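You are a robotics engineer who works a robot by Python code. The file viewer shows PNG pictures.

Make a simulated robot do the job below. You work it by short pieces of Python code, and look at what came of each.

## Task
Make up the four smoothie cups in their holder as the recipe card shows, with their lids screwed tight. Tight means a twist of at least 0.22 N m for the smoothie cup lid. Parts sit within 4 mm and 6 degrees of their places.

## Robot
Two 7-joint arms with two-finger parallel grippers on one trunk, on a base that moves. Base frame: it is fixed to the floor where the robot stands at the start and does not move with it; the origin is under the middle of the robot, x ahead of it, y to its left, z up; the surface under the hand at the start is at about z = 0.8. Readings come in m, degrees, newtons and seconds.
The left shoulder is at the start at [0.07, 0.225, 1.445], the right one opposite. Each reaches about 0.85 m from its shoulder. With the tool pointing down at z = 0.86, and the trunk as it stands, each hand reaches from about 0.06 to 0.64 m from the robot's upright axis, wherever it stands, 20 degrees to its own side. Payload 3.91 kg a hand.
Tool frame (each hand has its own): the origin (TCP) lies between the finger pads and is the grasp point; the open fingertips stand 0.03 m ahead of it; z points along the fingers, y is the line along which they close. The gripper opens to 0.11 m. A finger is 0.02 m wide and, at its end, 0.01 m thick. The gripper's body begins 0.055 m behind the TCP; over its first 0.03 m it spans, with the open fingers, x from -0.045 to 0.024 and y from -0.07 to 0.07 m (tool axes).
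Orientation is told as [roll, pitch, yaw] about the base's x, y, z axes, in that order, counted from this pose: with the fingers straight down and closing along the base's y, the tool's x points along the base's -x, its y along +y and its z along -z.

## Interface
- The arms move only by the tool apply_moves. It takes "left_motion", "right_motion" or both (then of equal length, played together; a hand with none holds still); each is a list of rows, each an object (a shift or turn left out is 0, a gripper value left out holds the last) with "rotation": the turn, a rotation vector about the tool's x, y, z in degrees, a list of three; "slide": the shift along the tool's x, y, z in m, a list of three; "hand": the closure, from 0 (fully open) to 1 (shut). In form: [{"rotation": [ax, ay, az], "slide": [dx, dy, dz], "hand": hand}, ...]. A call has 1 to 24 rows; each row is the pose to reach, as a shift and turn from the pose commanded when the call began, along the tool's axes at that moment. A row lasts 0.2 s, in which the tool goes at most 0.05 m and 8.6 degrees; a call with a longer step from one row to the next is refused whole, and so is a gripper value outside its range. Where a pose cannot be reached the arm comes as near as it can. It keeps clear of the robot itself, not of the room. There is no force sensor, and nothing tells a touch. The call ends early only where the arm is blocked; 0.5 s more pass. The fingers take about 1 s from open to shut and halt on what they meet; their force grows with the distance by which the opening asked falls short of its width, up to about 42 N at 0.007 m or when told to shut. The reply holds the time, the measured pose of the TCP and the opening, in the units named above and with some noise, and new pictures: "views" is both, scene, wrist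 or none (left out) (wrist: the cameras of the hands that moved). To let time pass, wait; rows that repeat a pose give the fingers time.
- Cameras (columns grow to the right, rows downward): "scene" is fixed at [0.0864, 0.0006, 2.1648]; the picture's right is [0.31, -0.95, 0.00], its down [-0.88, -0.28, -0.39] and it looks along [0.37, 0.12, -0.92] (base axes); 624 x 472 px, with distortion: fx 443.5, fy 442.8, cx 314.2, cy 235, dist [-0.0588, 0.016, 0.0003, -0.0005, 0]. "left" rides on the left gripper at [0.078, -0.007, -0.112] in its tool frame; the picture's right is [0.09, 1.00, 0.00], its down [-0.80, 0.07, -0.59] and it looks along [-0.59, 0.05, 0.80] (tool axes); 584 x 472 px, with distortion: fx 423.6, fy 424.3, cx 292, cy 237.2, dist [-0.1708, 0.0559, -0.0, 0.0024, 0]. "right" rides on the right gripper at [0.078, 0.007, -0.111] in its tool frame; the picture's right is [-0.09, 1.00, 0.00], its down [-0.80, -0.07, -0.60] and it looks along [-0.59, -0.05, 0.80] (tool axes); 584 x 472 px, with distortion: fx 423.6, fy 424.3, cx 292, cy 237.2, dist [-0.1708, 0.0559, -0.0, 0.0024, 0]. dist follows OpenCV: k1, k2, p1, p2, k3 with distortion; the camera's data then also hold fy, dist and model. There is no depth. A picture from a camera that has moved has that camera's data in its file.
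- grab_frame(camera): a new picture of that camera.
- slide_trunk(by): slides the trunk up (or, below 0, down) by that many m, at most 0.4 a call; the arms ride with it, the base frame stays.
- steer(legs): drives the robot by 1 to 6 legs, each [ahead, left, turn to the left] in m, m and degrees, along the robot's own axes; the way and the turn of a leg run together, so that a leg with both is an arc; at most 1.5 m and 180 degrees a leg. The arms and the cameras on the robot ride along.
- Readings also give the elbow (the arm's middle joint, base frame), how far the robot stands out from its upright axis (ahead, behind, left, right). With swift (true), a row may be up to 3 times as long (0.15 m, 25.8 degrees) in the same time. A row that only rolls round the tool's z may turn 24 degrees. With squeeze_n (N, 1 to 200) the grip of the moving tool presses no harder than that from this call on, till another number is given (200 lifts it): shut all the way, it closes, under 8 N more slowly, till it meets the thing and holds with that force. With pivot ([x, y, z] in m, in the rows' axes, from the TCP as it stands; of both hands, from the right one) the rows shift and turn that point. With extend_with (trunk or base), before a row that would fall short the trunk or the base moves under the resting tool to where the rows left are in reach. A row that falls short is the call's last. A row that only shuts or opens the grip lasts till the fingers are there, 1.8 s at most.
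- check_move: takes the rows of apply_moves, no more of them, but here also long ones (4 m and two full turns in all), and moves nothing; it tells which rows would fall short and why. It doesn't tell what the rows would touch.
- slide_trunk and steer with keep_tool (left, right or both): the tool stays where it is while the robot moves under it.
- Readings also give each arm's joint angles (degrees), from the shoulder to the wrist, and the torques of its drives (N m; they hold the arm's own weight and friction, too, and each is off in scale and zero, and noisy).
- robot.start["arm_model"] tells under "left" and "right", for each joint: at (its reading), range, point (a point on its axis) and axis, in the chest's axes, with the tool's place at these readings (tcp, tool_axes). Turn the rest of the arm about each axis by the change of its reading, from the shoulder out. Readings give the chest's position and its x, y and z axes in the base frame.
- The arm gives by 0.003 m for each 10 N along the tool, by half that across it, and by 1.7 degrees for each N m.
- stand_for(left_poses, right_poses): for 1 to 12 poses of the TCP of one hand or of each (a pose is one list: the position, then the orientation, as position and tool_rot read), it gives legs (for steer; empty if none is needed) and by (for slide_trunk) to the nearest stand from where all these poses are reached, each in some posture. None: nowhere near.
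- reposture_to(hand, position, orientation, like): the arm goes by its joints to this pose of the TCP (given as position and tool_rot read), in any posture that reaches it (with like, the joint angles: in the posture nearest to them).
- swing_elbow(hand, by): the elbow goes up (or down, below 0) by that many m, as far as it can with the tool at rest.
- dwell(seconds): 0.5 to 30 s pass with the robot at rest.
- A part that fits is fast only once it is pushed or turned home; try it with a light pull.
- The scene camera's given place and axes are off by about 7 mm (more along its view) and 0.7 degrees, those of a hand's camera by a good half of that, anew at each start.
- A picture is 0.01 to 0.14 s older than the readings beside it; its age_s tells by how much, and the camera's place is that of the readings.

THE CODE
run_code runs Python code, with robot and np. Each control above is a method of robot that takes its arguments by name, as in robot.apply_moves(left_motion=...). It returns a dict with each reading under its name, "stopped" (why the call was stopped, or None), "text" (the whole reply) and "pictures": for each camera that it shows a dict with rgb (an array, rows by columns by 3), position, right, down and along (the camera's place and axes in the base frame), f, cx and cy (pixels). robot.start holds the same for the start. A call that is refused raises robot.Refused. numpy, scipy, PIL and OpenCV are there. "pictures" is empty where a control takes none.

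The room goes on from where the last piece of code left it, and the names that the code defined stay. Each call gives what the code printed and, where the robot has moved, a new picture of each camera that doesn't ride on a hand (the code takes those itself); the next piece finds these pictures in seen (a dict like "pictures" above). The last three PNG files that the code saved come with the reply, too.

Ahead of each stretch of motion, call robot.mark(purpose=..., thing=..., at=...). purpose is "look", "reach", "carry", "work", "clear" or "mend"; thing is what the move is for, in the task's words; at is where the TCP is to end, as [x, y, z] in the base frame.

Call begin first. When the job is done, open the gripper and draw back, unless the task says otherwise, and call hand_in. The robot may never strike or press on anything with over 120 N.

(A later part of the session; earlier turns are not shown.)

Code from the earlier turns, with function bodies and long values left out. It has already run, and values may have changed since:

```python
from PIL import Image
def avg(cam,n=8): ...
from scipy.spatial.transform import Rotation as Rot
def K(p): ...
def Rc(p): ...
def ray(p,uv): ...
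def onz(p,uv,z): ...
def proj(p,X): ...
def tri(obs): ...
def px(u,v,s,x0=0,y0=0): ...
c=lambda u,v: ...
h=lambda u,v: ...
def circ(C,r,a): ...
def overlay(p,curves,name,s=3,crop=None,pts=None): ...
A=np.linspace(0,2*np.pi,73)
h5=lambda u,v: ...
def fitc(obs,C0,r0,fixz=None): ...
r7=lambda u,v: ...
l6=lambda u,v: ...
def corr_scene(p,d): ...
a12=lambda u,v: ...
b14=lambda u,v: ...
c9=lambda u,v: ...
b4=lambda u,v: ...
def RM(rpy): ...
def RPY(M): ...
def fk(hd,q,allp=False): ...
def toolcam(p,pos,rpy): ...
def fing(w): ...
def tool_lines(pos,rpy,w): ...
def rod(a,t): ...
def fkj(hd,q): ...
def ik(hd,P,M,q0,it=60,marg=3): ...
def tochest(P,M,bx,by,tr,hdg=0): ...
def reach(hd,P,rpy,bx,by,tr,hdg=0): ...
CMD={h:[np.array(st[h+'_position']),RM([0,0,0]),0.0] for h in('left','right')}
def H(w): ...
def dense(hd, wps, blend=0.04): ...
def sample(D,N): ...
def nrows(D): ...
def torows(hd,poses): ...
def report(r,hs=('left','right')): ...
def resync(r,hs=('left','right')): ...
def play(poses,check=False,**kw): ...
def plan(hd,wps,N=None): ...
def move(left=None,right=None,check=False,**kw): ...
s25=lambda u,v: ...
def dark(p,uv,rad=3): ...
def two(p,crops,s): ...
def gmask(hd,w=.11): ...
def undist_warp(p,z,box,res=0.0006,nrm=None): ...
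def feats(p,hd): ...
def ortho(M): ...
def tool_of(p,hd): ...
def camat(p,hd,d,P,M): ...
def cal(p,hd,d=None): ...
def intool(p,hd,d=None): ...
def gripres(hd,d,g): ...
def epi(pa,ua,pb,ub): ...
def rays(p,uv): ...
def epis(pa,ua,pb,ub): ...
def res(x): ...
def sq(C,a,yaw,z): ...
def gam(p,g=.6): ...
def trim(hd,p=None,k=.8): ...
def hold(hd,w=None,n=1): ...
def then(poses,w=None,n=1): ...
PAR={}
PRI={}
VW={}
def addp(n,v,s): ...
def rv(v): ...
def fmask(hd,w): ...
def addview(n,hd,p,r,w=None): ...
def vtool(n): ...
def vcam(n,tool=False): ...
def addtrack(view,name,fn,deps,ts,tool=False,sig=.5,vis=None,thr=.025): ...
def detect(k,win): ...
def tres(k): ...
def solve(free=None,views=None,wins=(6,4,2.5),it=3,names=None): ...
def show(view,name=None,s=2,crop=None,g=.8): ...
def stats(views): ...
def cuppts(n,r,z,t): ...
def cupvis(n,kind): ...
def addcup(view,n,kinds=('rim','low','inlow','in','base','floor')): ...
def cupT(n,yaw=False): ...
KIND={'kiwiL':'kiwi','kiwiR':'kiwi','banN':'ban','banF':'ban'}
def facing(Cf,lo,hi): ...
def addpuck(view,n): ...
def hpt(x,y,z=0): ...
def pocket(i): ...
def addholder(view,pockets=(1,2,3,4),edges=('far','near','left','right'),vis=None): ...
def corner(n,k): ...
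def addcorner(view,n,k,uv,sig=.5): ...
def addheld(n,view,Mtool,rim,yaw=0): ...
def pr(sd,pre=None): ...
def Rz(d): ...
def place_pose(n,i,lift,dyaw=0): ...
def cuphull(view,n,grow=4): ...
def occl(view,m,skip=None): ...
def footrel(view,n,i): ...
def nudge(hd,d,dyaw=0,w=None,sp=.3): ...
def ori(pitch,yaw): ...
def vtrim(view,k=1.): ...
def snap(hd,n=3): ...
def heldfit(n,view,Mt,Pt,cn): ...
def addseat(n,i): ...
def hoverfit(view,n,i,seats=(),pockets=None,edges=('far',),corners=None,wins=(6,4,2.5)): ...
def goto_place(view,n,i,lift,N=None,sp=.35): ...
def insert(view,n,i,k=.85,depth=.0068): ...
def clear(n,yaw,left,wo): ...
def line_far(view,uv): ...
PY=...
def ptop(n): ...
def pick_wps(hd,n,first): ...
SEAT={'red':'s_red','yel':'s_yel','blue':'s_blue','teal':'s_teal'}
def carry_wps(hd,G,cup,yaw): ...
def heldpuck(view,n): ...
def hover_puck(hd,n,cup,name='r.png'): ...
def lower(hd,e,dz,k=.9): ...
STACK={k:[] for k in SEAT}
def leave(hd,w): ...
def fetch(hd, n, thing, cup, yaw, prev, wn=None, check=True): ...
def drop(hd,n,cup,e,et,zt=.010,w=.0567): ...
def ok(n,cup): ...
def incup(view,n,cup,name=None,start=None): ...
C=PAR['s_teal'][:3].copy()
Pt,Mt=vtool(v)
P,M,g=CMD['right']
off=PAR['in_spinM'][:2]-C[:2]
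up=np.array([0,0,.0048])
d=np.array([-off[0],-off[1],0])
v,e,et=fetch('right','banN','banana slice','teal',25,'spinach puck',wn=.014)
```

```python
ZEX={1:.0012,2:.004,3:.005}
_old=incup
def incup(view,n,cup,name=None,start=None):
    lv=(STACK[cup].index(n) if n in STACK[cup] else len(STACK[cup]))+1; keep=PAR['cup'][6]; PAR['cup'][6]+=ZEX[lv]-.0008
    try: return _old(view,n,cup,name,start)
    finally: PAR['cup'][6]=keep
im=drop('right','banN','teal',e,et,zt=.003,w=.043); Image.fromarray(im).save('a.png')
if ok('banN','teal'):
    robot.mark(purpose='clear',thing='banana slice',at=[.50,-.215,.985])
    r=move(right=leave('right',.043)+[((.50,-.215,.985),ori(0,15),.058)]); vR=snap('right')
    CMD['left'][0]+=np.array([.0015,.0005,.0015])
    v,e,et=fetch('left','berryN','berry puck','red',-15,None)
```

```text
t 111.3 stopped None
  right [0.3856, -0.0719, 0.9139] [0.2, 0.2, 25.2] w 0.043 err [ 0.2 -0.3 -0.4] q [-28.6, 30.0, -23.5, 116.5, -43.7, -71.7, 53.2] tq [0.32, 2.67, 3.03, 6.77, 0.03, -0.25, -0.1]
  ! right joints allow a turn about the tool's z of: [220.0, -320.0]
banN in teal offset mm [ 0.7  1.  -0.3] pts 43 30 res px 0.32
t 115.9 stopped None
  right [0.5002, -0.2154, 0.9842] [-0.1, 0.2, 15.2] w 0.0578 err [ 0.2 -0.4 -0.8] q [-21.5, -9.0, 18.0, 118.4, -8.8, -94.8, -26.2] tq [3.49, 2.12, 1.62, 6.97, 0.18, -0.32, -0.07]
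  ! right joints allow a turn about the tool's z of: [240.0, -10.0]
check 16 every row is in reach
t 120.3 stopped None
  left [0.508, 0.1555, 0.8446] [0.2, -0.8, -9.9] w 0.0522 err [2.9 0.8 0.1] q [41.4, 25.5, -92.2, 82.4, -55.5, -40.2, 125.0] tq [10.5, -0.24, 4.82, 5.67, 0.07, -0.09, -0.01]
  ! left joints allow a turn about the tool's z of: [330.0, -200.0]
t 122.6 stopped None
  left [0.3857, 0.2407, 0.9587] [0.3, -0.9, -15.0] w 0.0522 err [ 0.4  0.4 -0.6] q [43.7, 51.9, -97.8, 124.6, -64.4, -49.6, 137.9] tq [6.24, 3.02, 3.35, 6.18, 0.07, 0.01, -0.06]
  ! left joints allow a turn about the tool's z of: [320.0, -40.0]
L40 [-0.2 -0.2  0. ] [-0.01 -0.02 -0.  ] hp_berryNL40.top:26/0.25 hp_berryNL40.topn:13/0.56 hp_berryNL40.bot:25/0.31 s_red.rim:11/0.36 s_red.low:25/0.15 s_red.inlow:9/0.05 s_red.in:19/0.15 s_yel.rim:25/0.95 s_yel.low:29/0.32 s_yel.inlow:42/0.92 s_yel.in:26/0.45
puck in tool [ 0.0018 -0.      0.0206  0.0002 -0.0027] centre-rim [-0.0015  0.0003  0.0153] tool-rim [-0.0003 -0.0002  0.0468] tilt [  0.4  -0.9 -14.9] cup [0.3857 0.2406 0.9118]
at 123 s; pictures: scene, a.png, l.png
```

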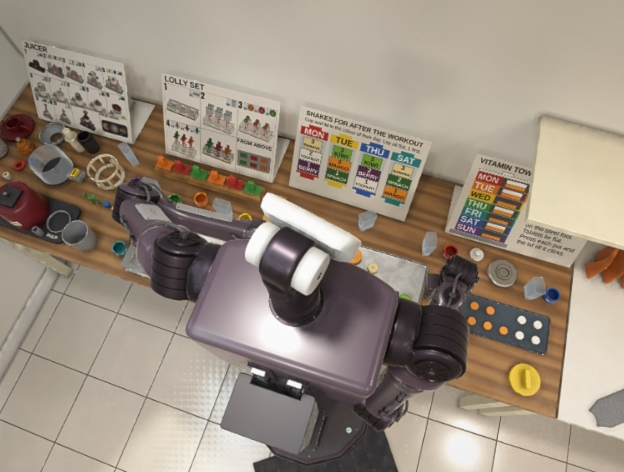

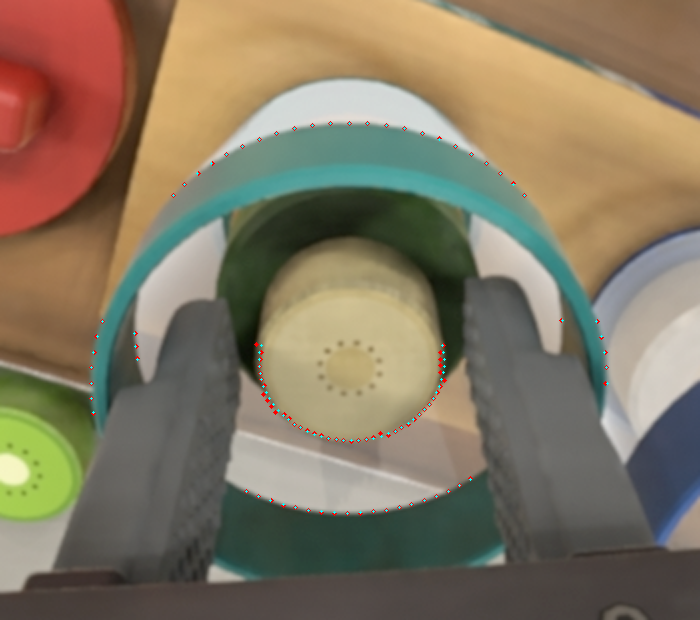

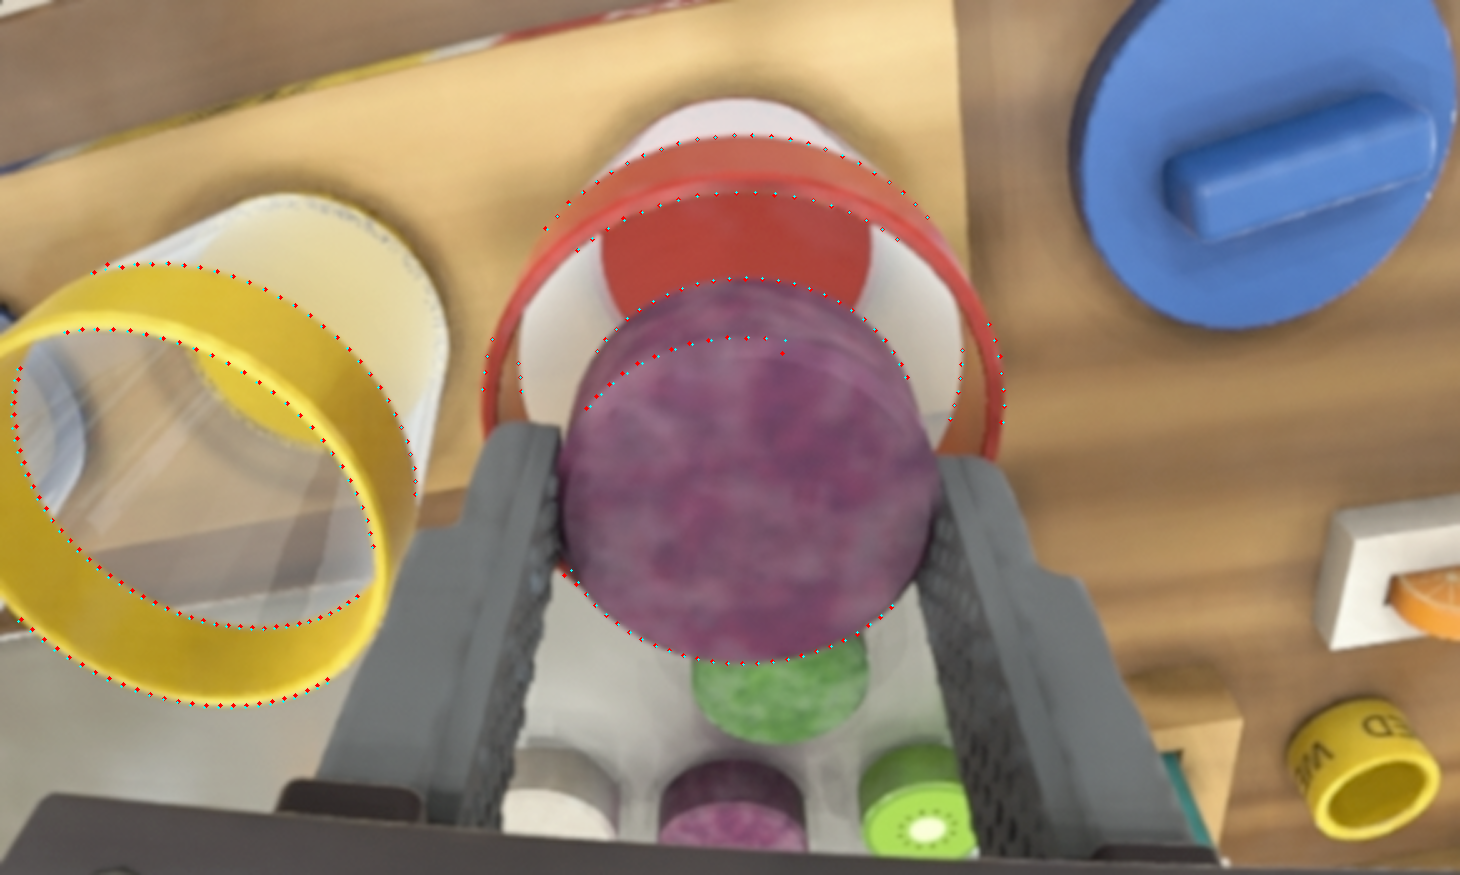

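```python
def rtrim(view,k=1.):
    hd=VW[view]['hd']; P,M=vtool(view); CMD[hd][1]=rv(k*Rot.from_matrix(M@CMD[hd][1].T).as_rotvec())@CMD[hd][1]
def lower(hd,e,dz,k=.9):
    P,M,g=CMD[hd]; M2=ori(0,RPY(M)[2]); d=-k*(np.array([e[0],e[1],0])+(M2-M)[:,2]*np.array([.03,.03,0])); N=max(3,int(np.ceil(dz/.012))+1); w=np.ones(N); w[0]=.6; w[-1]=.5; f=np.cumsum(w)/w.sum()
    return [(P+d-[0,0,dz*x],M2,g) for x in f]
rtrim(v,.95)
im=drop('left','berryN','red',e,et); Image.fromarray(im).save('a.png')
if ok('berryN','red'): v,e,et=fetch('left','spinL','spinach puck','yel',-20,'berry puck')
```

```text
t 124.6 stopped None
  left [0.386, 0.2392, 0.9217] [0.0, 0.1, -15.0] w 0.0553 err [-1.  -0.9 -0.8] q [40.9, 50.5, -99.0, 117.6, -56.0, -48.7, 129.2] tq [6.31, 2.1, 3.5, 6.06, 0.09, 0.03, 0.04]
  ! left joints allow a turn about the tool's z of: [320.0, -50.0]
berryN in red offset mm [-2.1  1.   0.3] pts 40 39 res px 0.09
t 125.4 stopped None
  left [0.3881, 0.2394, 0.9209] [-0.1, 0.0, -15.0] w 0.0524 err [ 1.1 -0.7 -1.6] q [40.9, 50.5, -99.0, 117.6, -55.7, -48.6, 128.9] tq [6.77, 3.12, 3.17, 6.88, 0.12, 0.09, -0.11]
  ! left joints allow a turn about the tool's z of: [320.0, -50.0]
check 18 every row is in reach
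t 129.9 stopped None
  left [0.5175, 0.2319, 0.8437] [0.1, 0.0, -10.3] w 0.0532 err [-0.6  0.1 -0.8] q [43.6, 36.2, -94.2, 85.8, -51.4, -34.3, 118.5] tq [10.59, 1.91, 4.97, 5.34, 0.08, -0.05, -0.07]
  ! left joints allow a turn about the tool's z of: [320.0, -210.0]
t 132.3 stopped None
  left [0.3854, 0.1367, 0.9578] [0.0, -0.1, -20.1] w 0.0532 err [ 0.2  0.9 -2.4] q [54.7, 23.9, -107.6, 115.2, -75.0, -43.6, 160.5] tq [8.27, -1.06, 4.82, 6.37, 0.03, -0.04, -0.08]
  ! left joints allow a turn about the tool's z of: [350.0, -20.0]
L42 [-0.1 -0.1  1.6] [ 0.01  0.03 -0.  ] hp_spinLL42.top:27/0.36 hp_spinLL42.topn:20/0.46 hp_spinLL42.bot:25/0.38 s_yel.rim:14/0.23 s_yel.low:23/0.26 s_yel.inlow:11/0.42 s_yel.in:17/0.36 s_red.rim:21/1.16 s_red.low:23/0.40 s_red.inlow:21/1.19 s_red.in:25/0.64 s_blue.rim:24/0.77 s_blue.low:27/0.63 s_blue.inlow:38/0.59 s_blue.in:23/0.42
puck in tool [ 0.0004  0.0001  0.0187 -0.0215 -0.0015] centre-rim [0.0004 0.001  0.0171] tool-rim [0.0004 0.0008 0.0467] tilt [  0.   -0.  -20.1] cup [0.3852 0.1359 0.9132]
at 132 s; pictures: scene, a.png, l.png
```

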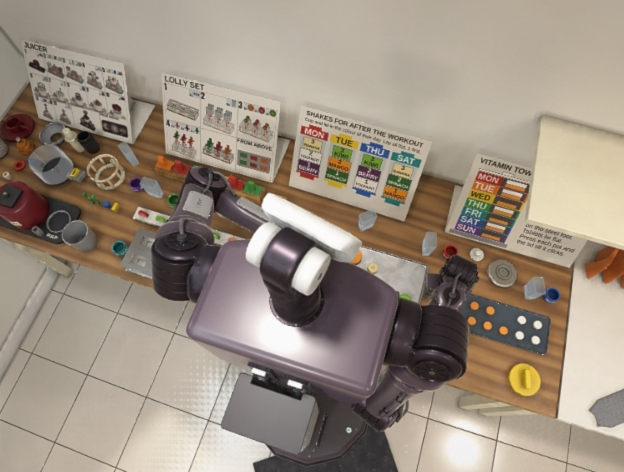

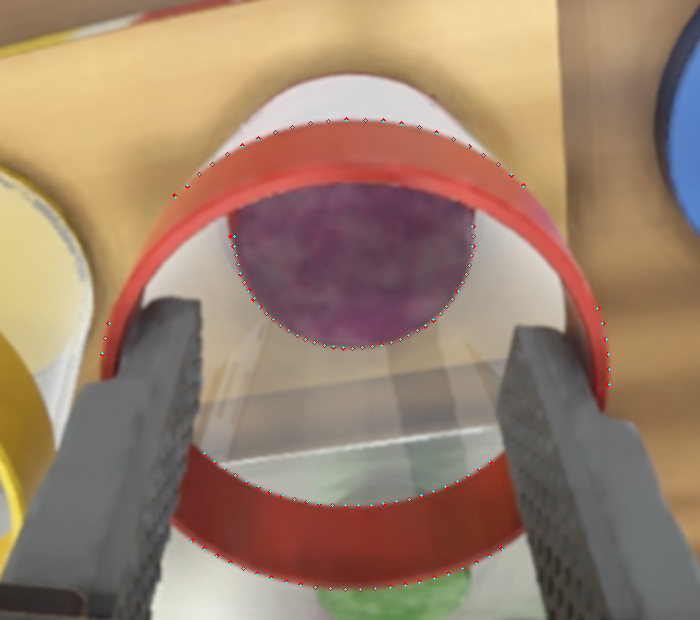

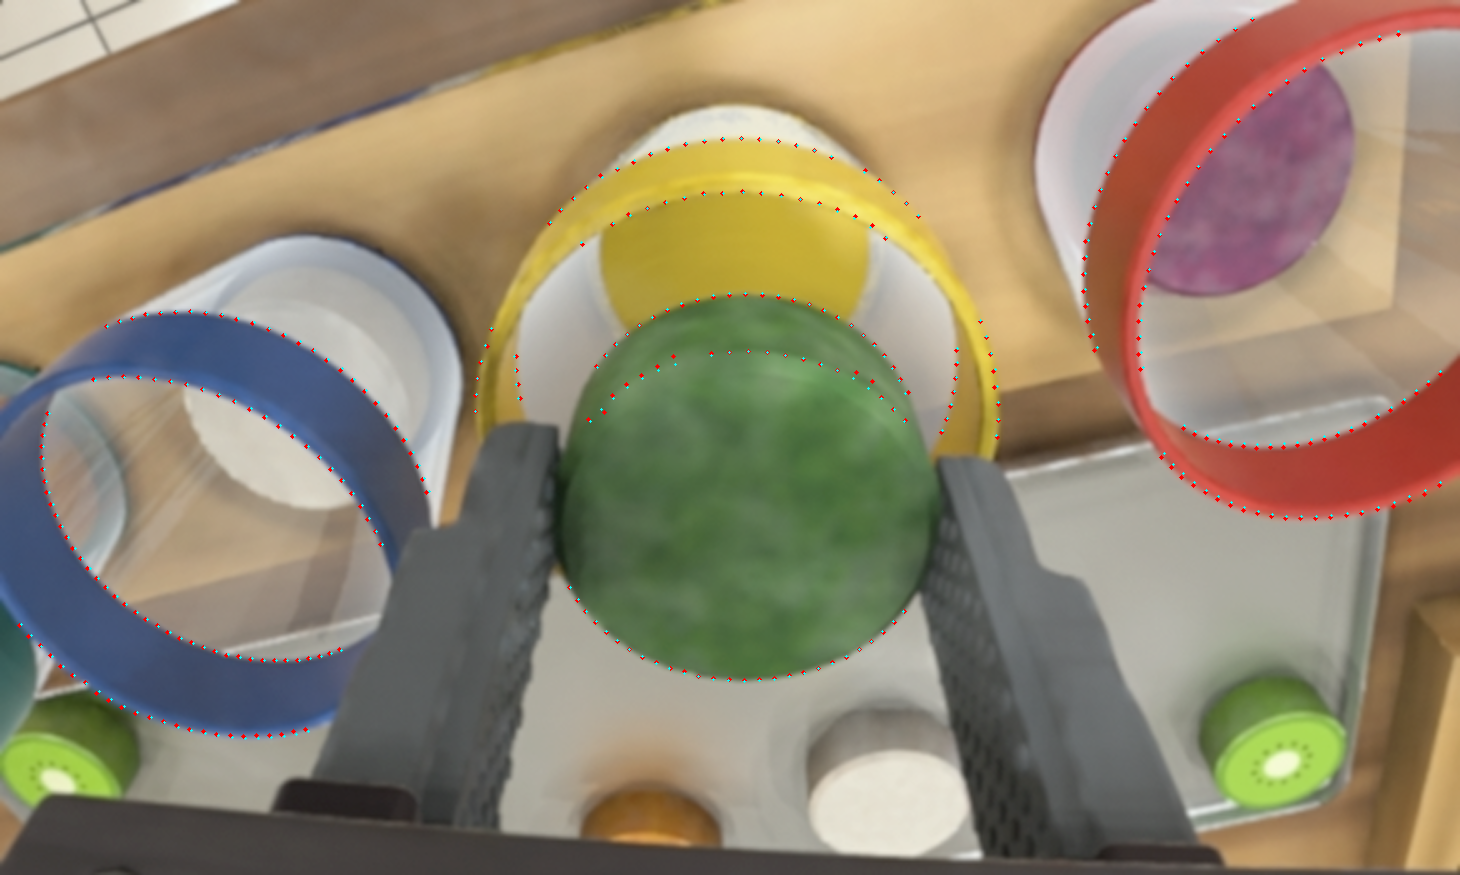

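```python
GD={'berryF':.007,'yogL':.007,'mangoF':.007,'kiwiL':.008,'kiwiR':.008}
def pick_wps(hd,n,first):
    G=np.array([*PAR['p_'+n],ptop(n)-GD.get(n,.010)+.029]); M=ori(0,PY[n]); wo=2*PAR[KIND[n]][0]+.012
    return first+[(G+[0,0,.105],M,wo,1,.04),(G+[0,0,.03],M,wo,.8,0),(G,M,wo,.33)],G
def carry_wps(hd,G,cup,yaw):
    C=PAR[SEAT[cup]][:3]; Hv=np.array([C[0],C[1],C[2]+.049]); M=ori(0,yaw)
    return [(G+[0,0,.03],None,None,.7,0),(np.array([G[0],G[1],.978]),None,None,1,.035),(Hv+[0,0,.014],M,None,.9,.012),(Hv,M,None,.3)],Hv
im=drop('left','spinL','yel',e,et); Image.fromarray(im).save('a.png')
print([(y,round(clear('berryF',y,['yogL','kiwiL'],.0654)*1000)) for y in(-50,-60,-70)])
if ok('spinL','yel'): v,e,et=fetch('left','berryF','berry puck','blue',-45,'spinach puck')
```

```text
t 134.0 stopped None
  left [0.3838, 0.1356, 0.9231] [0.0, 0.0, -20.1] w 0.0561 err [-1.   0.7 -0.4] q [51.3, 24.0, -109.4, 109.0, -67.1, -45.5, 151.8] tq [8.28, -1.65, 4.53, 5.87, 0.12, -0.09, -0.08]
  ! left joints allow a turn about the tool's z of: [340.0, -240.0]
spinL in yel offset mm [-1.4  0.7  0.3] pts 41 38 res px 0.09
[(-50, 4), (-60, 11), (-70, 18)]
t 135.0 stopped None
  left [0.384, 0.1353, 0.9236] [0.1, 0.1, -20.1] w 0.0506 err [-0.8  0.4  0.1] q [51.4, 23.9, -109.2, 109.0, -67.4, -45.3, 152.0] tq [8.9, -1.71, 4.57, 5.75, -0.04, 0.07, -0.02]
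  ! left joints allow a turn about the tool's z of: [340.0, -240.0]
check 23 every row is in reach
t 139.2 stopped None
  left [0.5962, 0.2026, 0.8472] [0.2, 0.0, -60.2] w 0.0529 err [-0.1 -1.1 -0.3] q [59.9, 22.3, -111.2, 71.2, -50.1, -17.6, 77.9] tq [13.61, 0.14, 5.13, 2.84, 0.05, -0.08, 0.0]
  ! left joints allow a turn about the tool's z of: [270.0, -250.0]
t 142.1 stopped None
  left [0.3844, 0.0311, 0.9604] [-0.1, -0.1, -45.0] w 0.0529 err [-0.5 -0.6 -1.4] q [61.5, -0.7, -112.9, 100.8, -74.2, -32.7, 147.8] tq [9.21, -3.51, 6.27, 5.15, 0.1, -0.14, -0.1]
  ! left joints allow a turn about the tool's z of: [170.0, -30.0]
L44 [0.1 0.7 0.8] [ 0.04 -0.01  0.  ] hp_berryFL44.top:26/0.16 hp_berryFL44.topn:19/0.46 hp_berryFL44.bot:25/0.41 s_blue.rim:13/0.36 s_blue.low:24/0.15 s_blue.inlow:11/0.36 s_blue.in:16/0.16 s_yel.rim:20/0.79 s_yel.low:7/0.60 s_yel.inlow:21/0.46 s_yel.in:6/0.72 s_teal.rim:21/0.77 s_teal.low:17/1.40 s_teal.inlow:17/1.58 s_teal.in:11/1.33
puck in tool [-0.      0.0002  0.023  -0.0237 -0.0018] centre-rim [0.0008 0.0003 0.0151] tool-rim [0.0005 0.0004 0.049 ] tilt [ -0.    0.  -44.9] cup [0.3848 0.0316 0.9129]
at 142 s; pictures: scene, a.png, l.png
```

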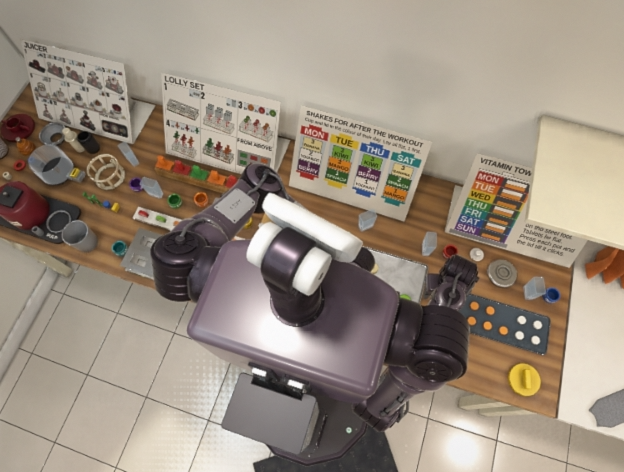

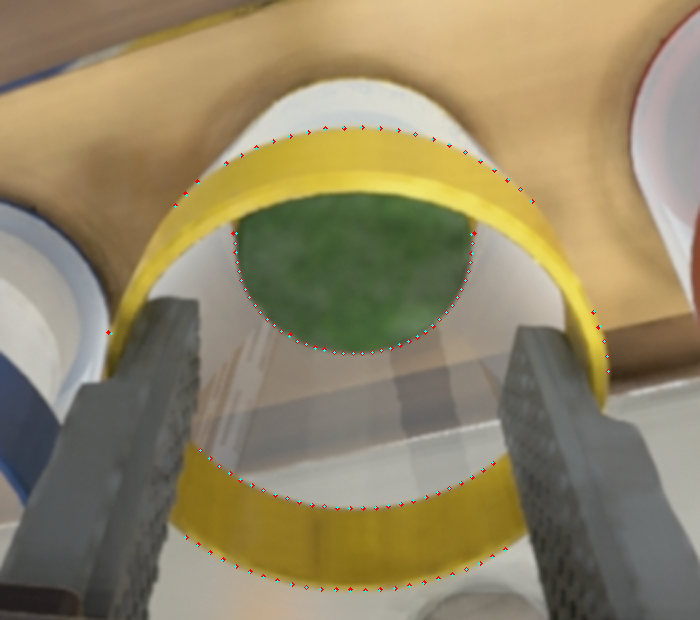

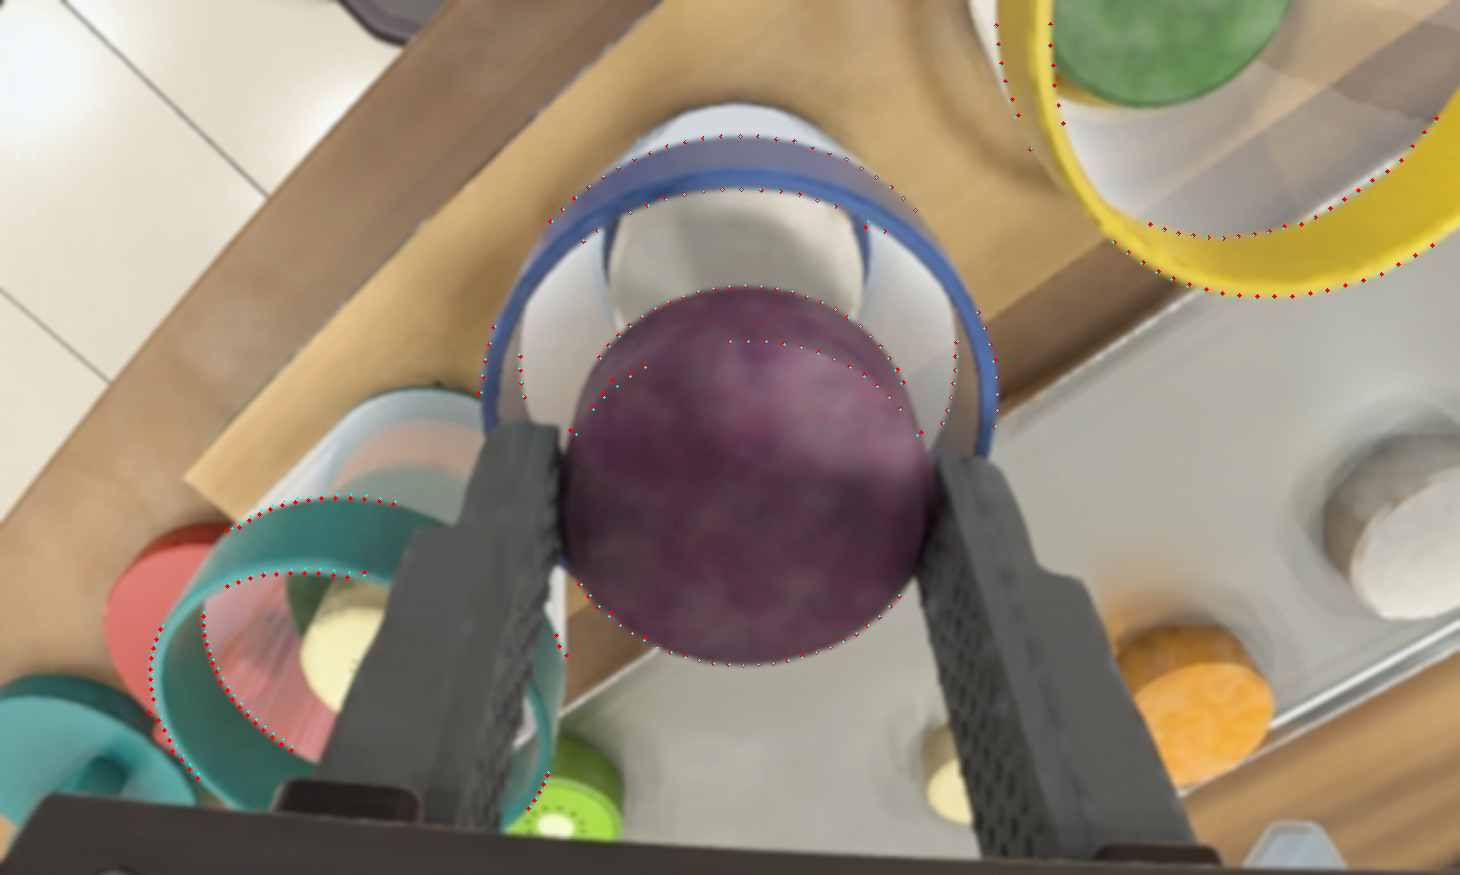

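```python
im=drop('left','berryF','blue',e,et,zt=.009); Image.fromarray(im).save('a.png')
if ok('berryF','blue'): v,e,et=fetch('left','yogL','yoghurt puck','red',-20,'berry puck')
```

```text
t 144.3 stopped None
  left [0.3839, 0.0309, 0.9204] [-0.1, -0.1, -44.9] w 0.0561 err [-0.3 -0.5 -1.4] q [57.9, -0.8, -116.4, 94.4, -67.4, -34.6, 140.9] tq [8.57, -4.56, 5.35, 4.36, 0.43, 0.02, -0.03]
  ! left joints allow a turn about the tool's z of: [130.0, -60.0]
berryF in blue offset mm [-2.6  1.8 -0.5] pts 46 46 res px 0.11
at 144 s; pictures: scene, a.png
```

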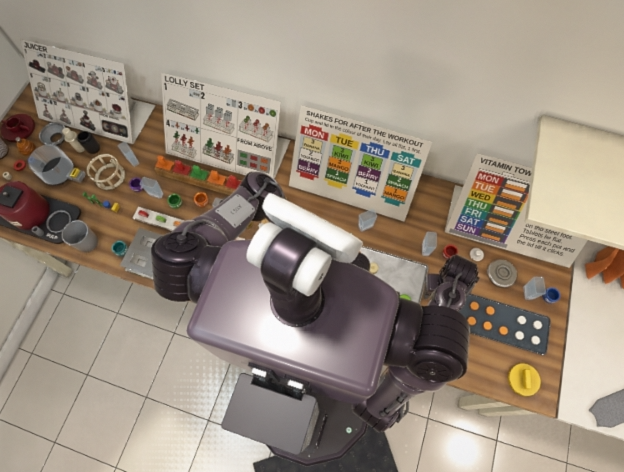

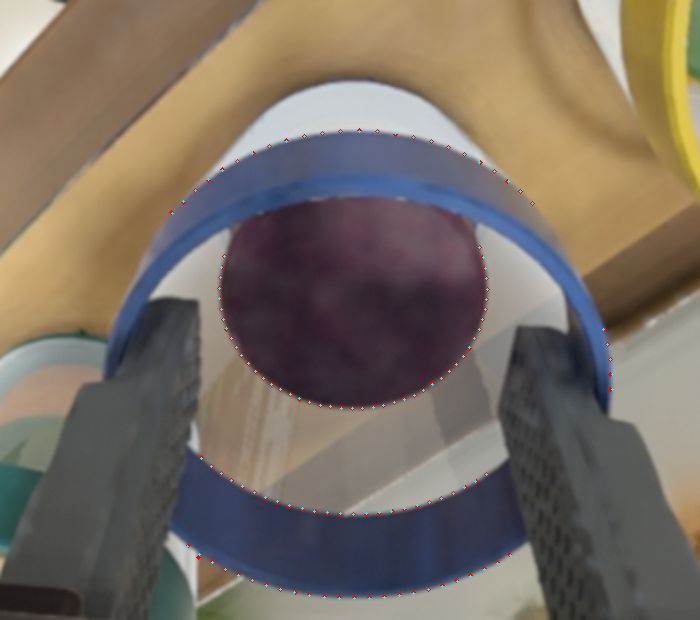

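```python
v=snap('left',6); incup(v,'berryF','blue')
for sz in(.0002,.01):
    PRI['in_berryF'][1][2]=sz; sd=solve(['in_berryF','v_'+v],[v],wins=(2.5,)); print(sz,(PAR['in_berryF']-PAR['s_blue'][:3])*1000,sd['in_berryF']*1000)
stats([v]); print(vtool(v)[0]-PAR['s_blue'][:3])
```

```text
berryF in blue offset mm [-2.6  1.8 -0.5] pts 46 46 res px 0.11
0.0002 [ -2.83     1.9939 -38.1076] [0.1854 0.1649 0.1904]
0.01 [ -2.4502   1.697  -38.785 ] [0.3638 0.2936 0.5937]
L46 [0.5 1.7 1.3] [0.03 0.   0.  ] s_blue.rim:29/0.44 s_blue.low:24/0.09 s_blue.inlow:25/0.27 in_berryF:46/0.08
[-0.0006  0.0004  0.0088]
at 144 s; pictures: none, as the robot has not moved
```

```python
def centre(hd,view,n,cup,thing):
    C=PAR[SEAT[cup]][:3].copy(); off=np.r_[PAR['in_'+n][:2]-C[:2],0]; Pt,_=vtool(view)
    robot.mark(purpose='mend',thing=thing,at=[C[0],C[1],C[2]-.007])
    P,M,_=CMD[hd]; g=H(.018); d=C+off+[0,0,-.0075]-Pt
    rows=[(P,M,g)]+[(P+d*np.array([a,a,b]),M,g) for a,b in((.6,.35),(1,.75),(1,1))]+[(P+d-off*a,M,g) for a in(.1,.6,1)]
    r=play({hd:rows}); v=snap(hd); im=incup(v,n,cup); print(vtool(v)[0]-C); return im
Image.fromarray(centre('left',v,'berryF','blue','berry puck')).save('a.png')
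```

```text
t 148.5 stopped None
  left [0.3832, 0.0303, 0.9064] [-0.1, 0.0, -45.3] w 0.019 err [-1.6 -0.7  1. ] q [56.5, -1.0, -117.4, 91.8, -65.0, -34.8, 137.9] tq [8.72, -4.02, 5.18, 3.01, 0.26, -0.31, -0.05]
  ! left joints allow a turn about the tool's z of: [120.0, -230.0]
berryF in blue offset mm [-1.8  0.9 -0.9] pts 22 22 res px 0.12
[-0.001   0.0001 -0.0059]
at 149 s; pictures: scene, a.png
```

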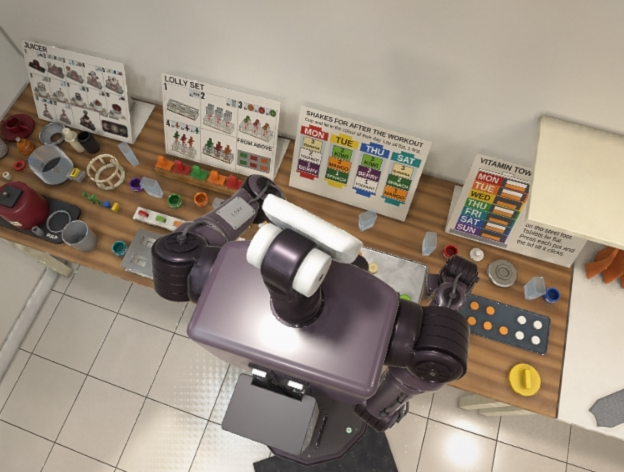

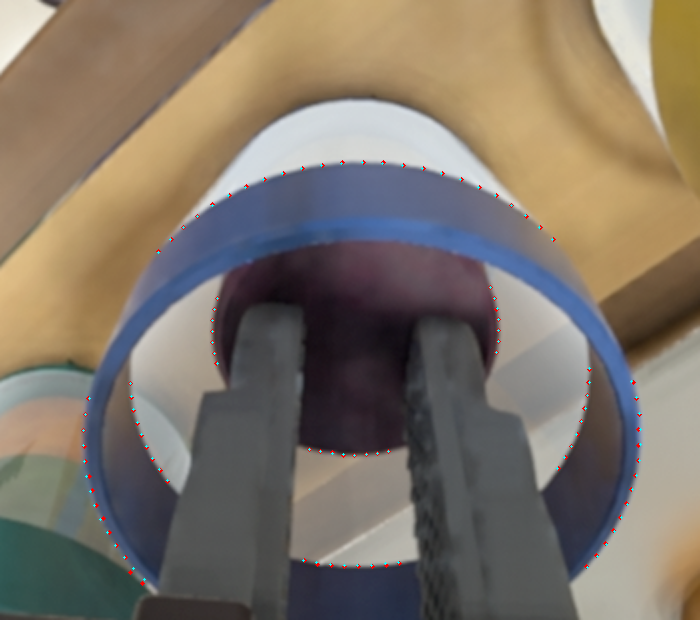

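```python
P,M,g=CMD['left']; d=np.array([.0019,-.0007,0])
r=play({'left':[(P+d*.6,M,g),(P+d,M,g)]}); v=snap('left'); Image.fromarray(incup(v,'berryF','blue')).save('a.png')
if ok('berryF','blue'): v,e,et=fetch('left','yogL','yoghurt puck','red',-20,'berry puck',wn=.018)
```

```text
t 149.2 stopped None
  left [0.3861, 0.0297, 0.9047] [-0.1, 0.1, -45.3] w 0.019 err [-0.6 -0.6 -0.7] q [56.6, -1.1, -117.3, 91.4, -65.1, -34.6, 137.7] tq [9.69, -4.05, 4.76, 3.13, 0.37, -0.37, -0.06]
  ! left joints allow a turn about the tool's z of: [120.0, -230.0]
berryF in blue offset mm [-0.4 -0.1 -0.9] pts 22 22 res px 0.12
check 22 every row is in reach
t 153.7 stopped None
  left [0.5782, 0.1378, 0.8459] [-0.2, 0.1, -25.1] w 0.0523 err [-0.2 -0.8 -1.6] q [59.0, 13.2, -112.3, 68.3, -51.9, -18.7, 119.7] tq [13.81, -1.78, 5.18, 3.09, -0.03, 0.01, -0.01]
  ! left joints allow a turn about the tool's z of: [310.0, -200.0]
t 156.4 stopped None
  left [0.3866, 0.2412, 0.96] [0.2, 0.3, -19.8] w 0.0523 err [ 0.9  0.6 -0.8] q [61.8, 46.9, -117.4, 125.1, -58.3, -43.2, 140.8] tq [7.93, 2.02, 3.34, 6.5, 0.13, -0.06, -0.11]
  ! left joints allow a turn about the tool's z of: [320.0, -40.0]
L49 [-0.4  1.1  0.4] [ 0.03 -0.01 -0.  ] hp_yogLL49.top:27/0.37 hp_yogLL49.topn:24/0.29 hp_yogLL49.bot:25/0.27 s_red.rim:13/0.24 s_red.low:24/0.15 s_red.inlow:10/0.06 s_red.in:18/0.19 s_yel.rim:25/1.56 s_yel.low:27/1.59 s_yel.inlow:39/1.77 s_yel.in:24/1.67
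puck in tool [-0.0004 -0.      0.0209 -0.017   0.0003] centre-rim [0.0006 0.001  0.0163] tool-rim [0.0001 0.0011 0.0481] tilt [  0.2   0.3 -19.8] cup [0.3857 0.2405 0.9119]
at 156 s; pictures: scene, a.png, l.png
```

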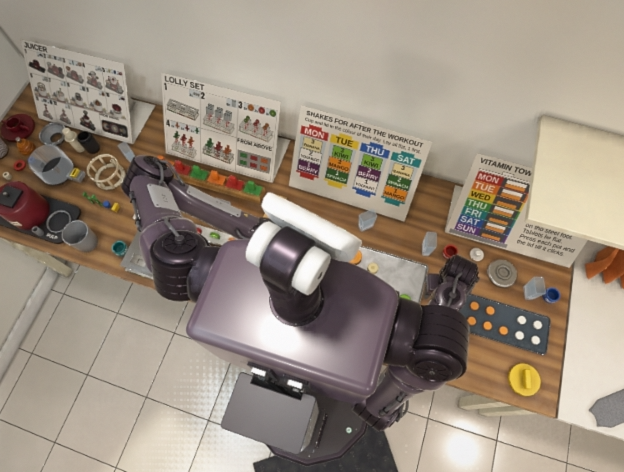

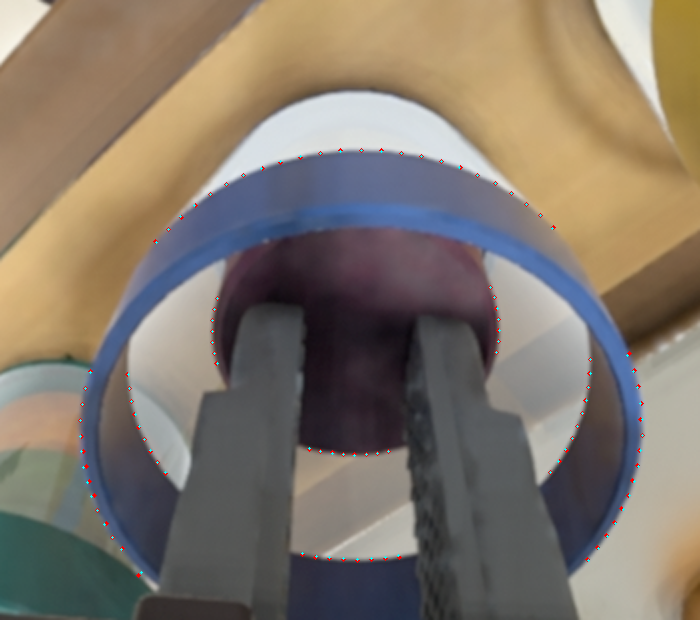

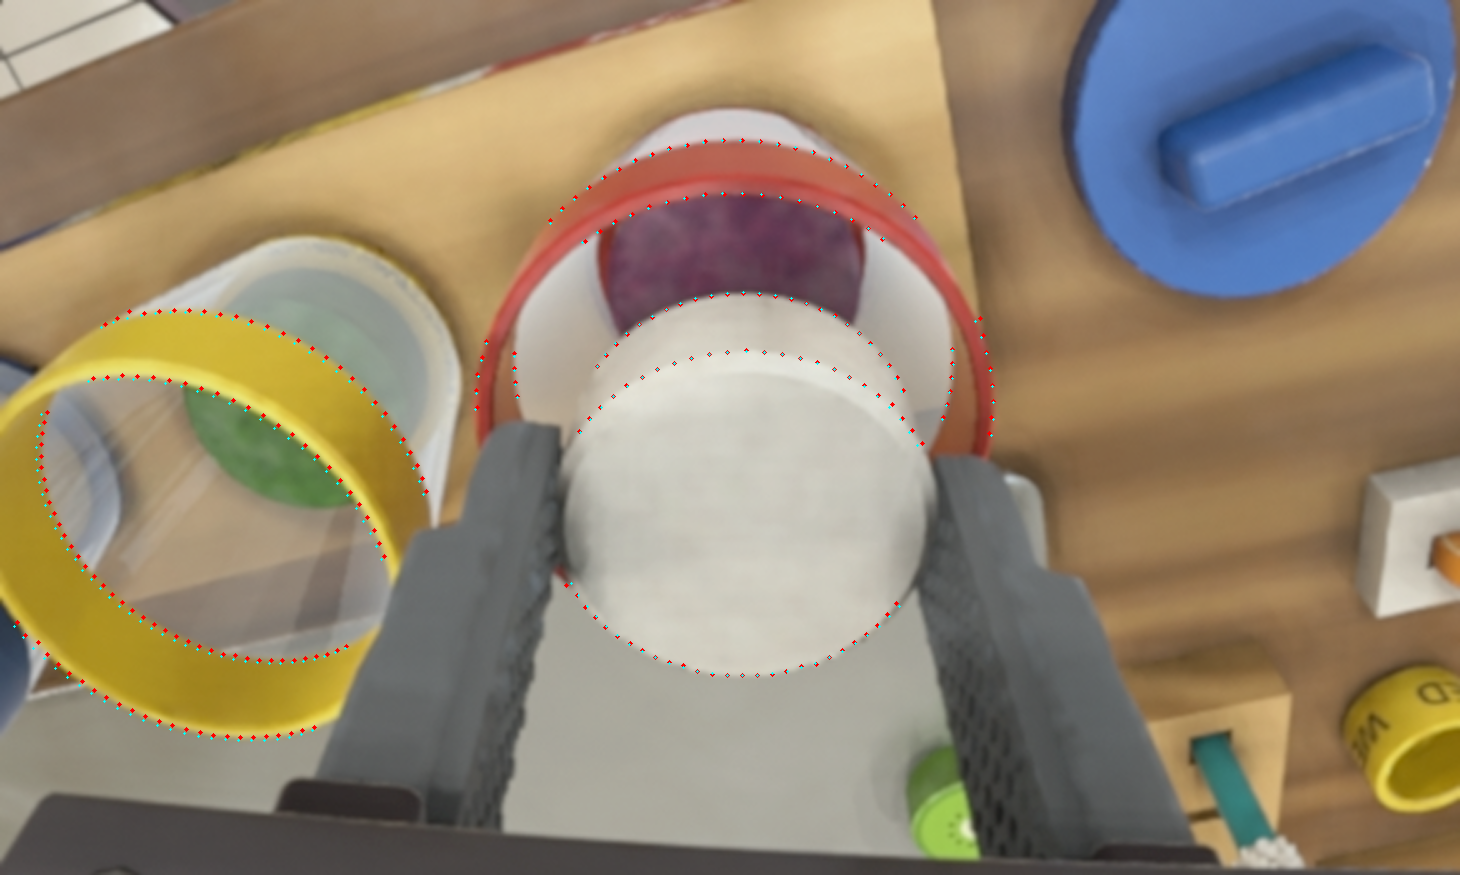

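```python
def bias(hd,e,b=.0013): return e+CMD[hd][1][:,0]*b/.85
im=drop('left','yogL','red',bias('left',e),et,zt=.009); Image.fromarray(im).save('a.png')
def ok(n,cup): return np.linalg.norm(PAR['in_'+n][:2]-PAR[SEAT[cup]][:2])<.0026
if ok('yogL','red'): v,e,et=fetch('left','mangoF','mango puck','yel',-25,'yoghurt puck')
```

```text
t 158.0 stopped None
  left [0.3871, 0.2398, 0.9218] [0.1, 0.2, -19.9] w 0.0557 err [0.7 0.5 0.1] q [58.3, 44.9, -119.5, 118.1, -49.8, -43.5, 133.3] tq [7.62, 1.75, 3.32, 5.29, 0.0, -0.08, -0.04]
  ! left joints allow a turn about the tool's z of: [310.0, -50.0]
yogL in red offset mm [ 5.4 -1.7 -1.8] pts 46 34 res px 0.35
at 158 s; pictures: scene, a.png
```

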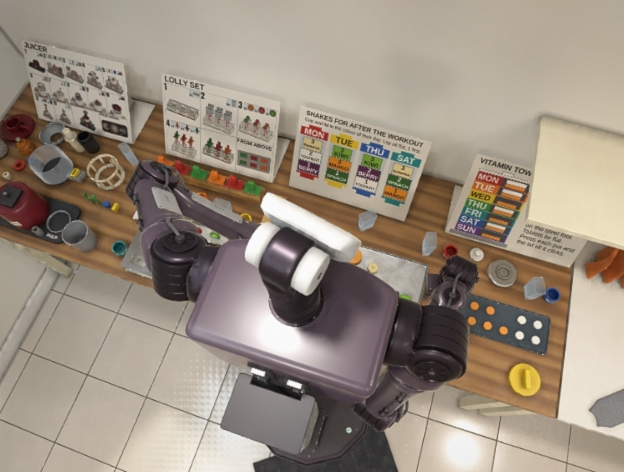

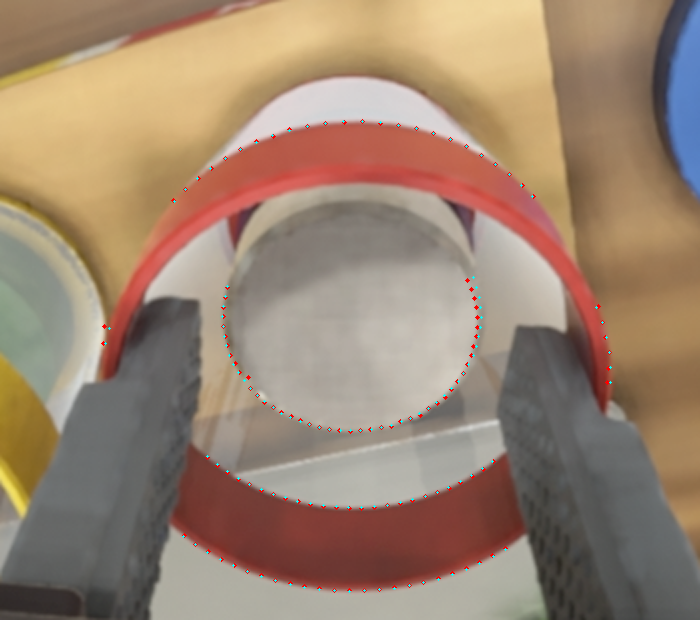

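```python
def centre(hd,view,n,cup,thing):
    C=PAR[SEAT[cup]][:3].copy(); off=np.r_[PAR['in_'+n][:2]-C[:2],0]; Pt,_=vtool(view)
    robot.mark(purpose='mend',thing=thing,at=[C[0],C[1],C[2]-.007])
    P,M,_=CMD[hd]; g=H(.018); d=C+off+[0,0,-.0073]-Pt
    r=play({hd:[(P,M,g)]+[(P+d*np.array([a,a,b]),M,g) for a,b in((.6,.35),(1,.75),(1,1))]})
    v=snap(hd); im0=incup(v,n,cup,start=off[:2]); print(vtool(v)[0]-C)
    off=np.r_[PAR['in_'+n][:2]-C[:2],0]; P=CMD[hd][0]
    r=play({hd:[(P-off*a,M,g) for a in(.35,.8,1.05)]}); v=snap(hd); im=incup(v,n,cup); print(vtool(v)[0]-C); return np.hstack([im0,im])
v=[k for k in VW][-1]
Image.fromarray(centre('left',v,'yogL','red','yoghurt puck')).save('a.png')
```

```text
t 162.2 stopped None
  left [0.3915, 0.2369, 0.9057] [0.0, 0.0, -20.2] w 0.02 err [ 0.3 -0.8  1.3] q [58.6, 43.3, -121.0, 115.4, -47.2, -42.4, 131.7] tq [7.14, 1.27, 2.59, 4.88, -0.08, -0.11, 0.0]
  ! left joints allow a turn about the tool's z of: [310.0, -50.0]
yogL in red offset mm [ 8.3 -3.7 -2. ] pts 12 7 res px 0.81
[ 0.006  -0.0019 -0.0059]
t 163.6 stopped None
  left [0.382, 0.2406, 0.9057] [0.0, -0.1, -20.2] w 0.02 err [-0.5 -0.9  1.3] q [58.0, 44.5, -121.8, 116.5, -45.6, -43.7, 130.4] tq [6.71, 1.54, 2.56, 5.07, -0.17, -0.1, -0.02]
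  ! left joints allow a turn about the tool's z of: [310.0, -50.0]
yogL in red offset mm [-1.5  1.7 -3.8] pts 17 11 res px 0.5
[-0.0032  0.0019 -0.0062]
at 164 s; pictures: scene, a.png
```

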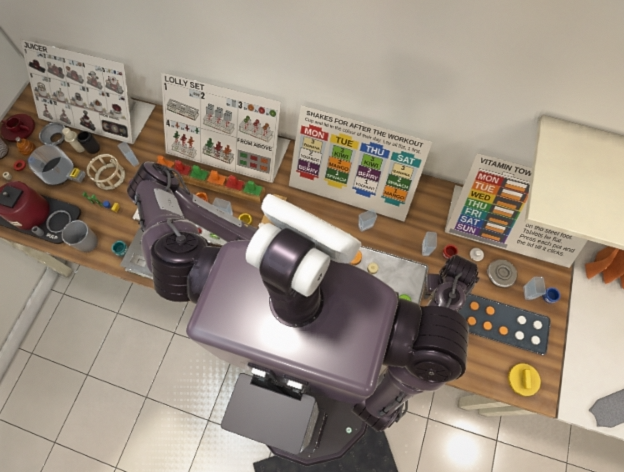

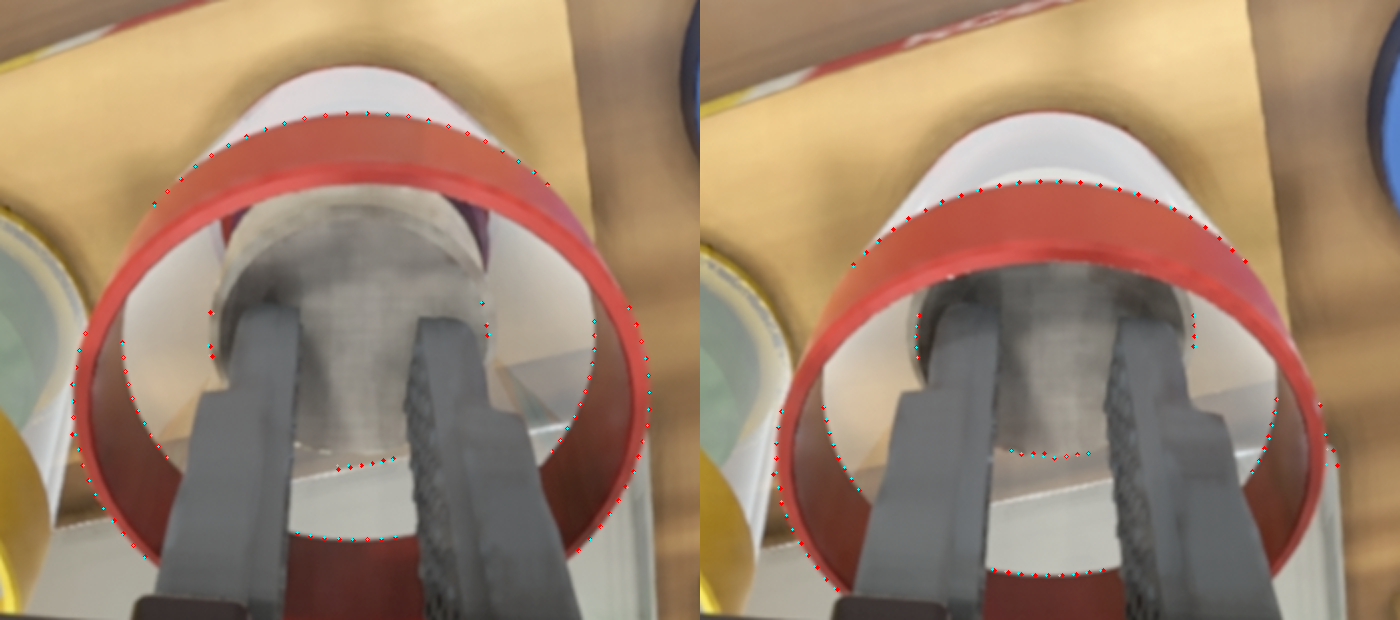

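```python
P,M,g=CMD['left']; d=np.array([.0041,-.0022,0])
r=play({'left':[(P+d*a,M,g) for a in(.35,.8,1.0)]}); v=snap('left',5); C=PAR['s_red'][:3]
addcup(v,'s_red',('rim','low','inlow')); solve(['v_'+v],[v],wins=(5,3),names=['s_red']); print(vtool(v)[0]-C)
a=overlay(gam(vcam(v),.9),[circ((C[0],C[1],C[2]-.0388),.0267,A)],None,4,(190,90,410,290)); b=overlay(gam(vcam(v),.9),[],None,4,(190,90,410,290))
Image.fromarray(np.hstack([a,b])).save('a.png')
```

```text
t 165.0 stopped None
  left [0.3875, 0.2398, 0.9054] [0.0, 0.1, -19.8] w 0.0201 err [0.9 0.5 1. ] q [58.0, 43.9, -121.0, 115.9, -46.9, -43.2, 131.6] tq [7.49, 1.96, 2.8, 4.95, 0.16, 0.08, -0.1]
  ! left joints allow a turn about the tool's z of: [310.0, -50.0]
[ 0.0013  0.0003 -0.0059]
at 165 s; pictures: scene, a.png
```

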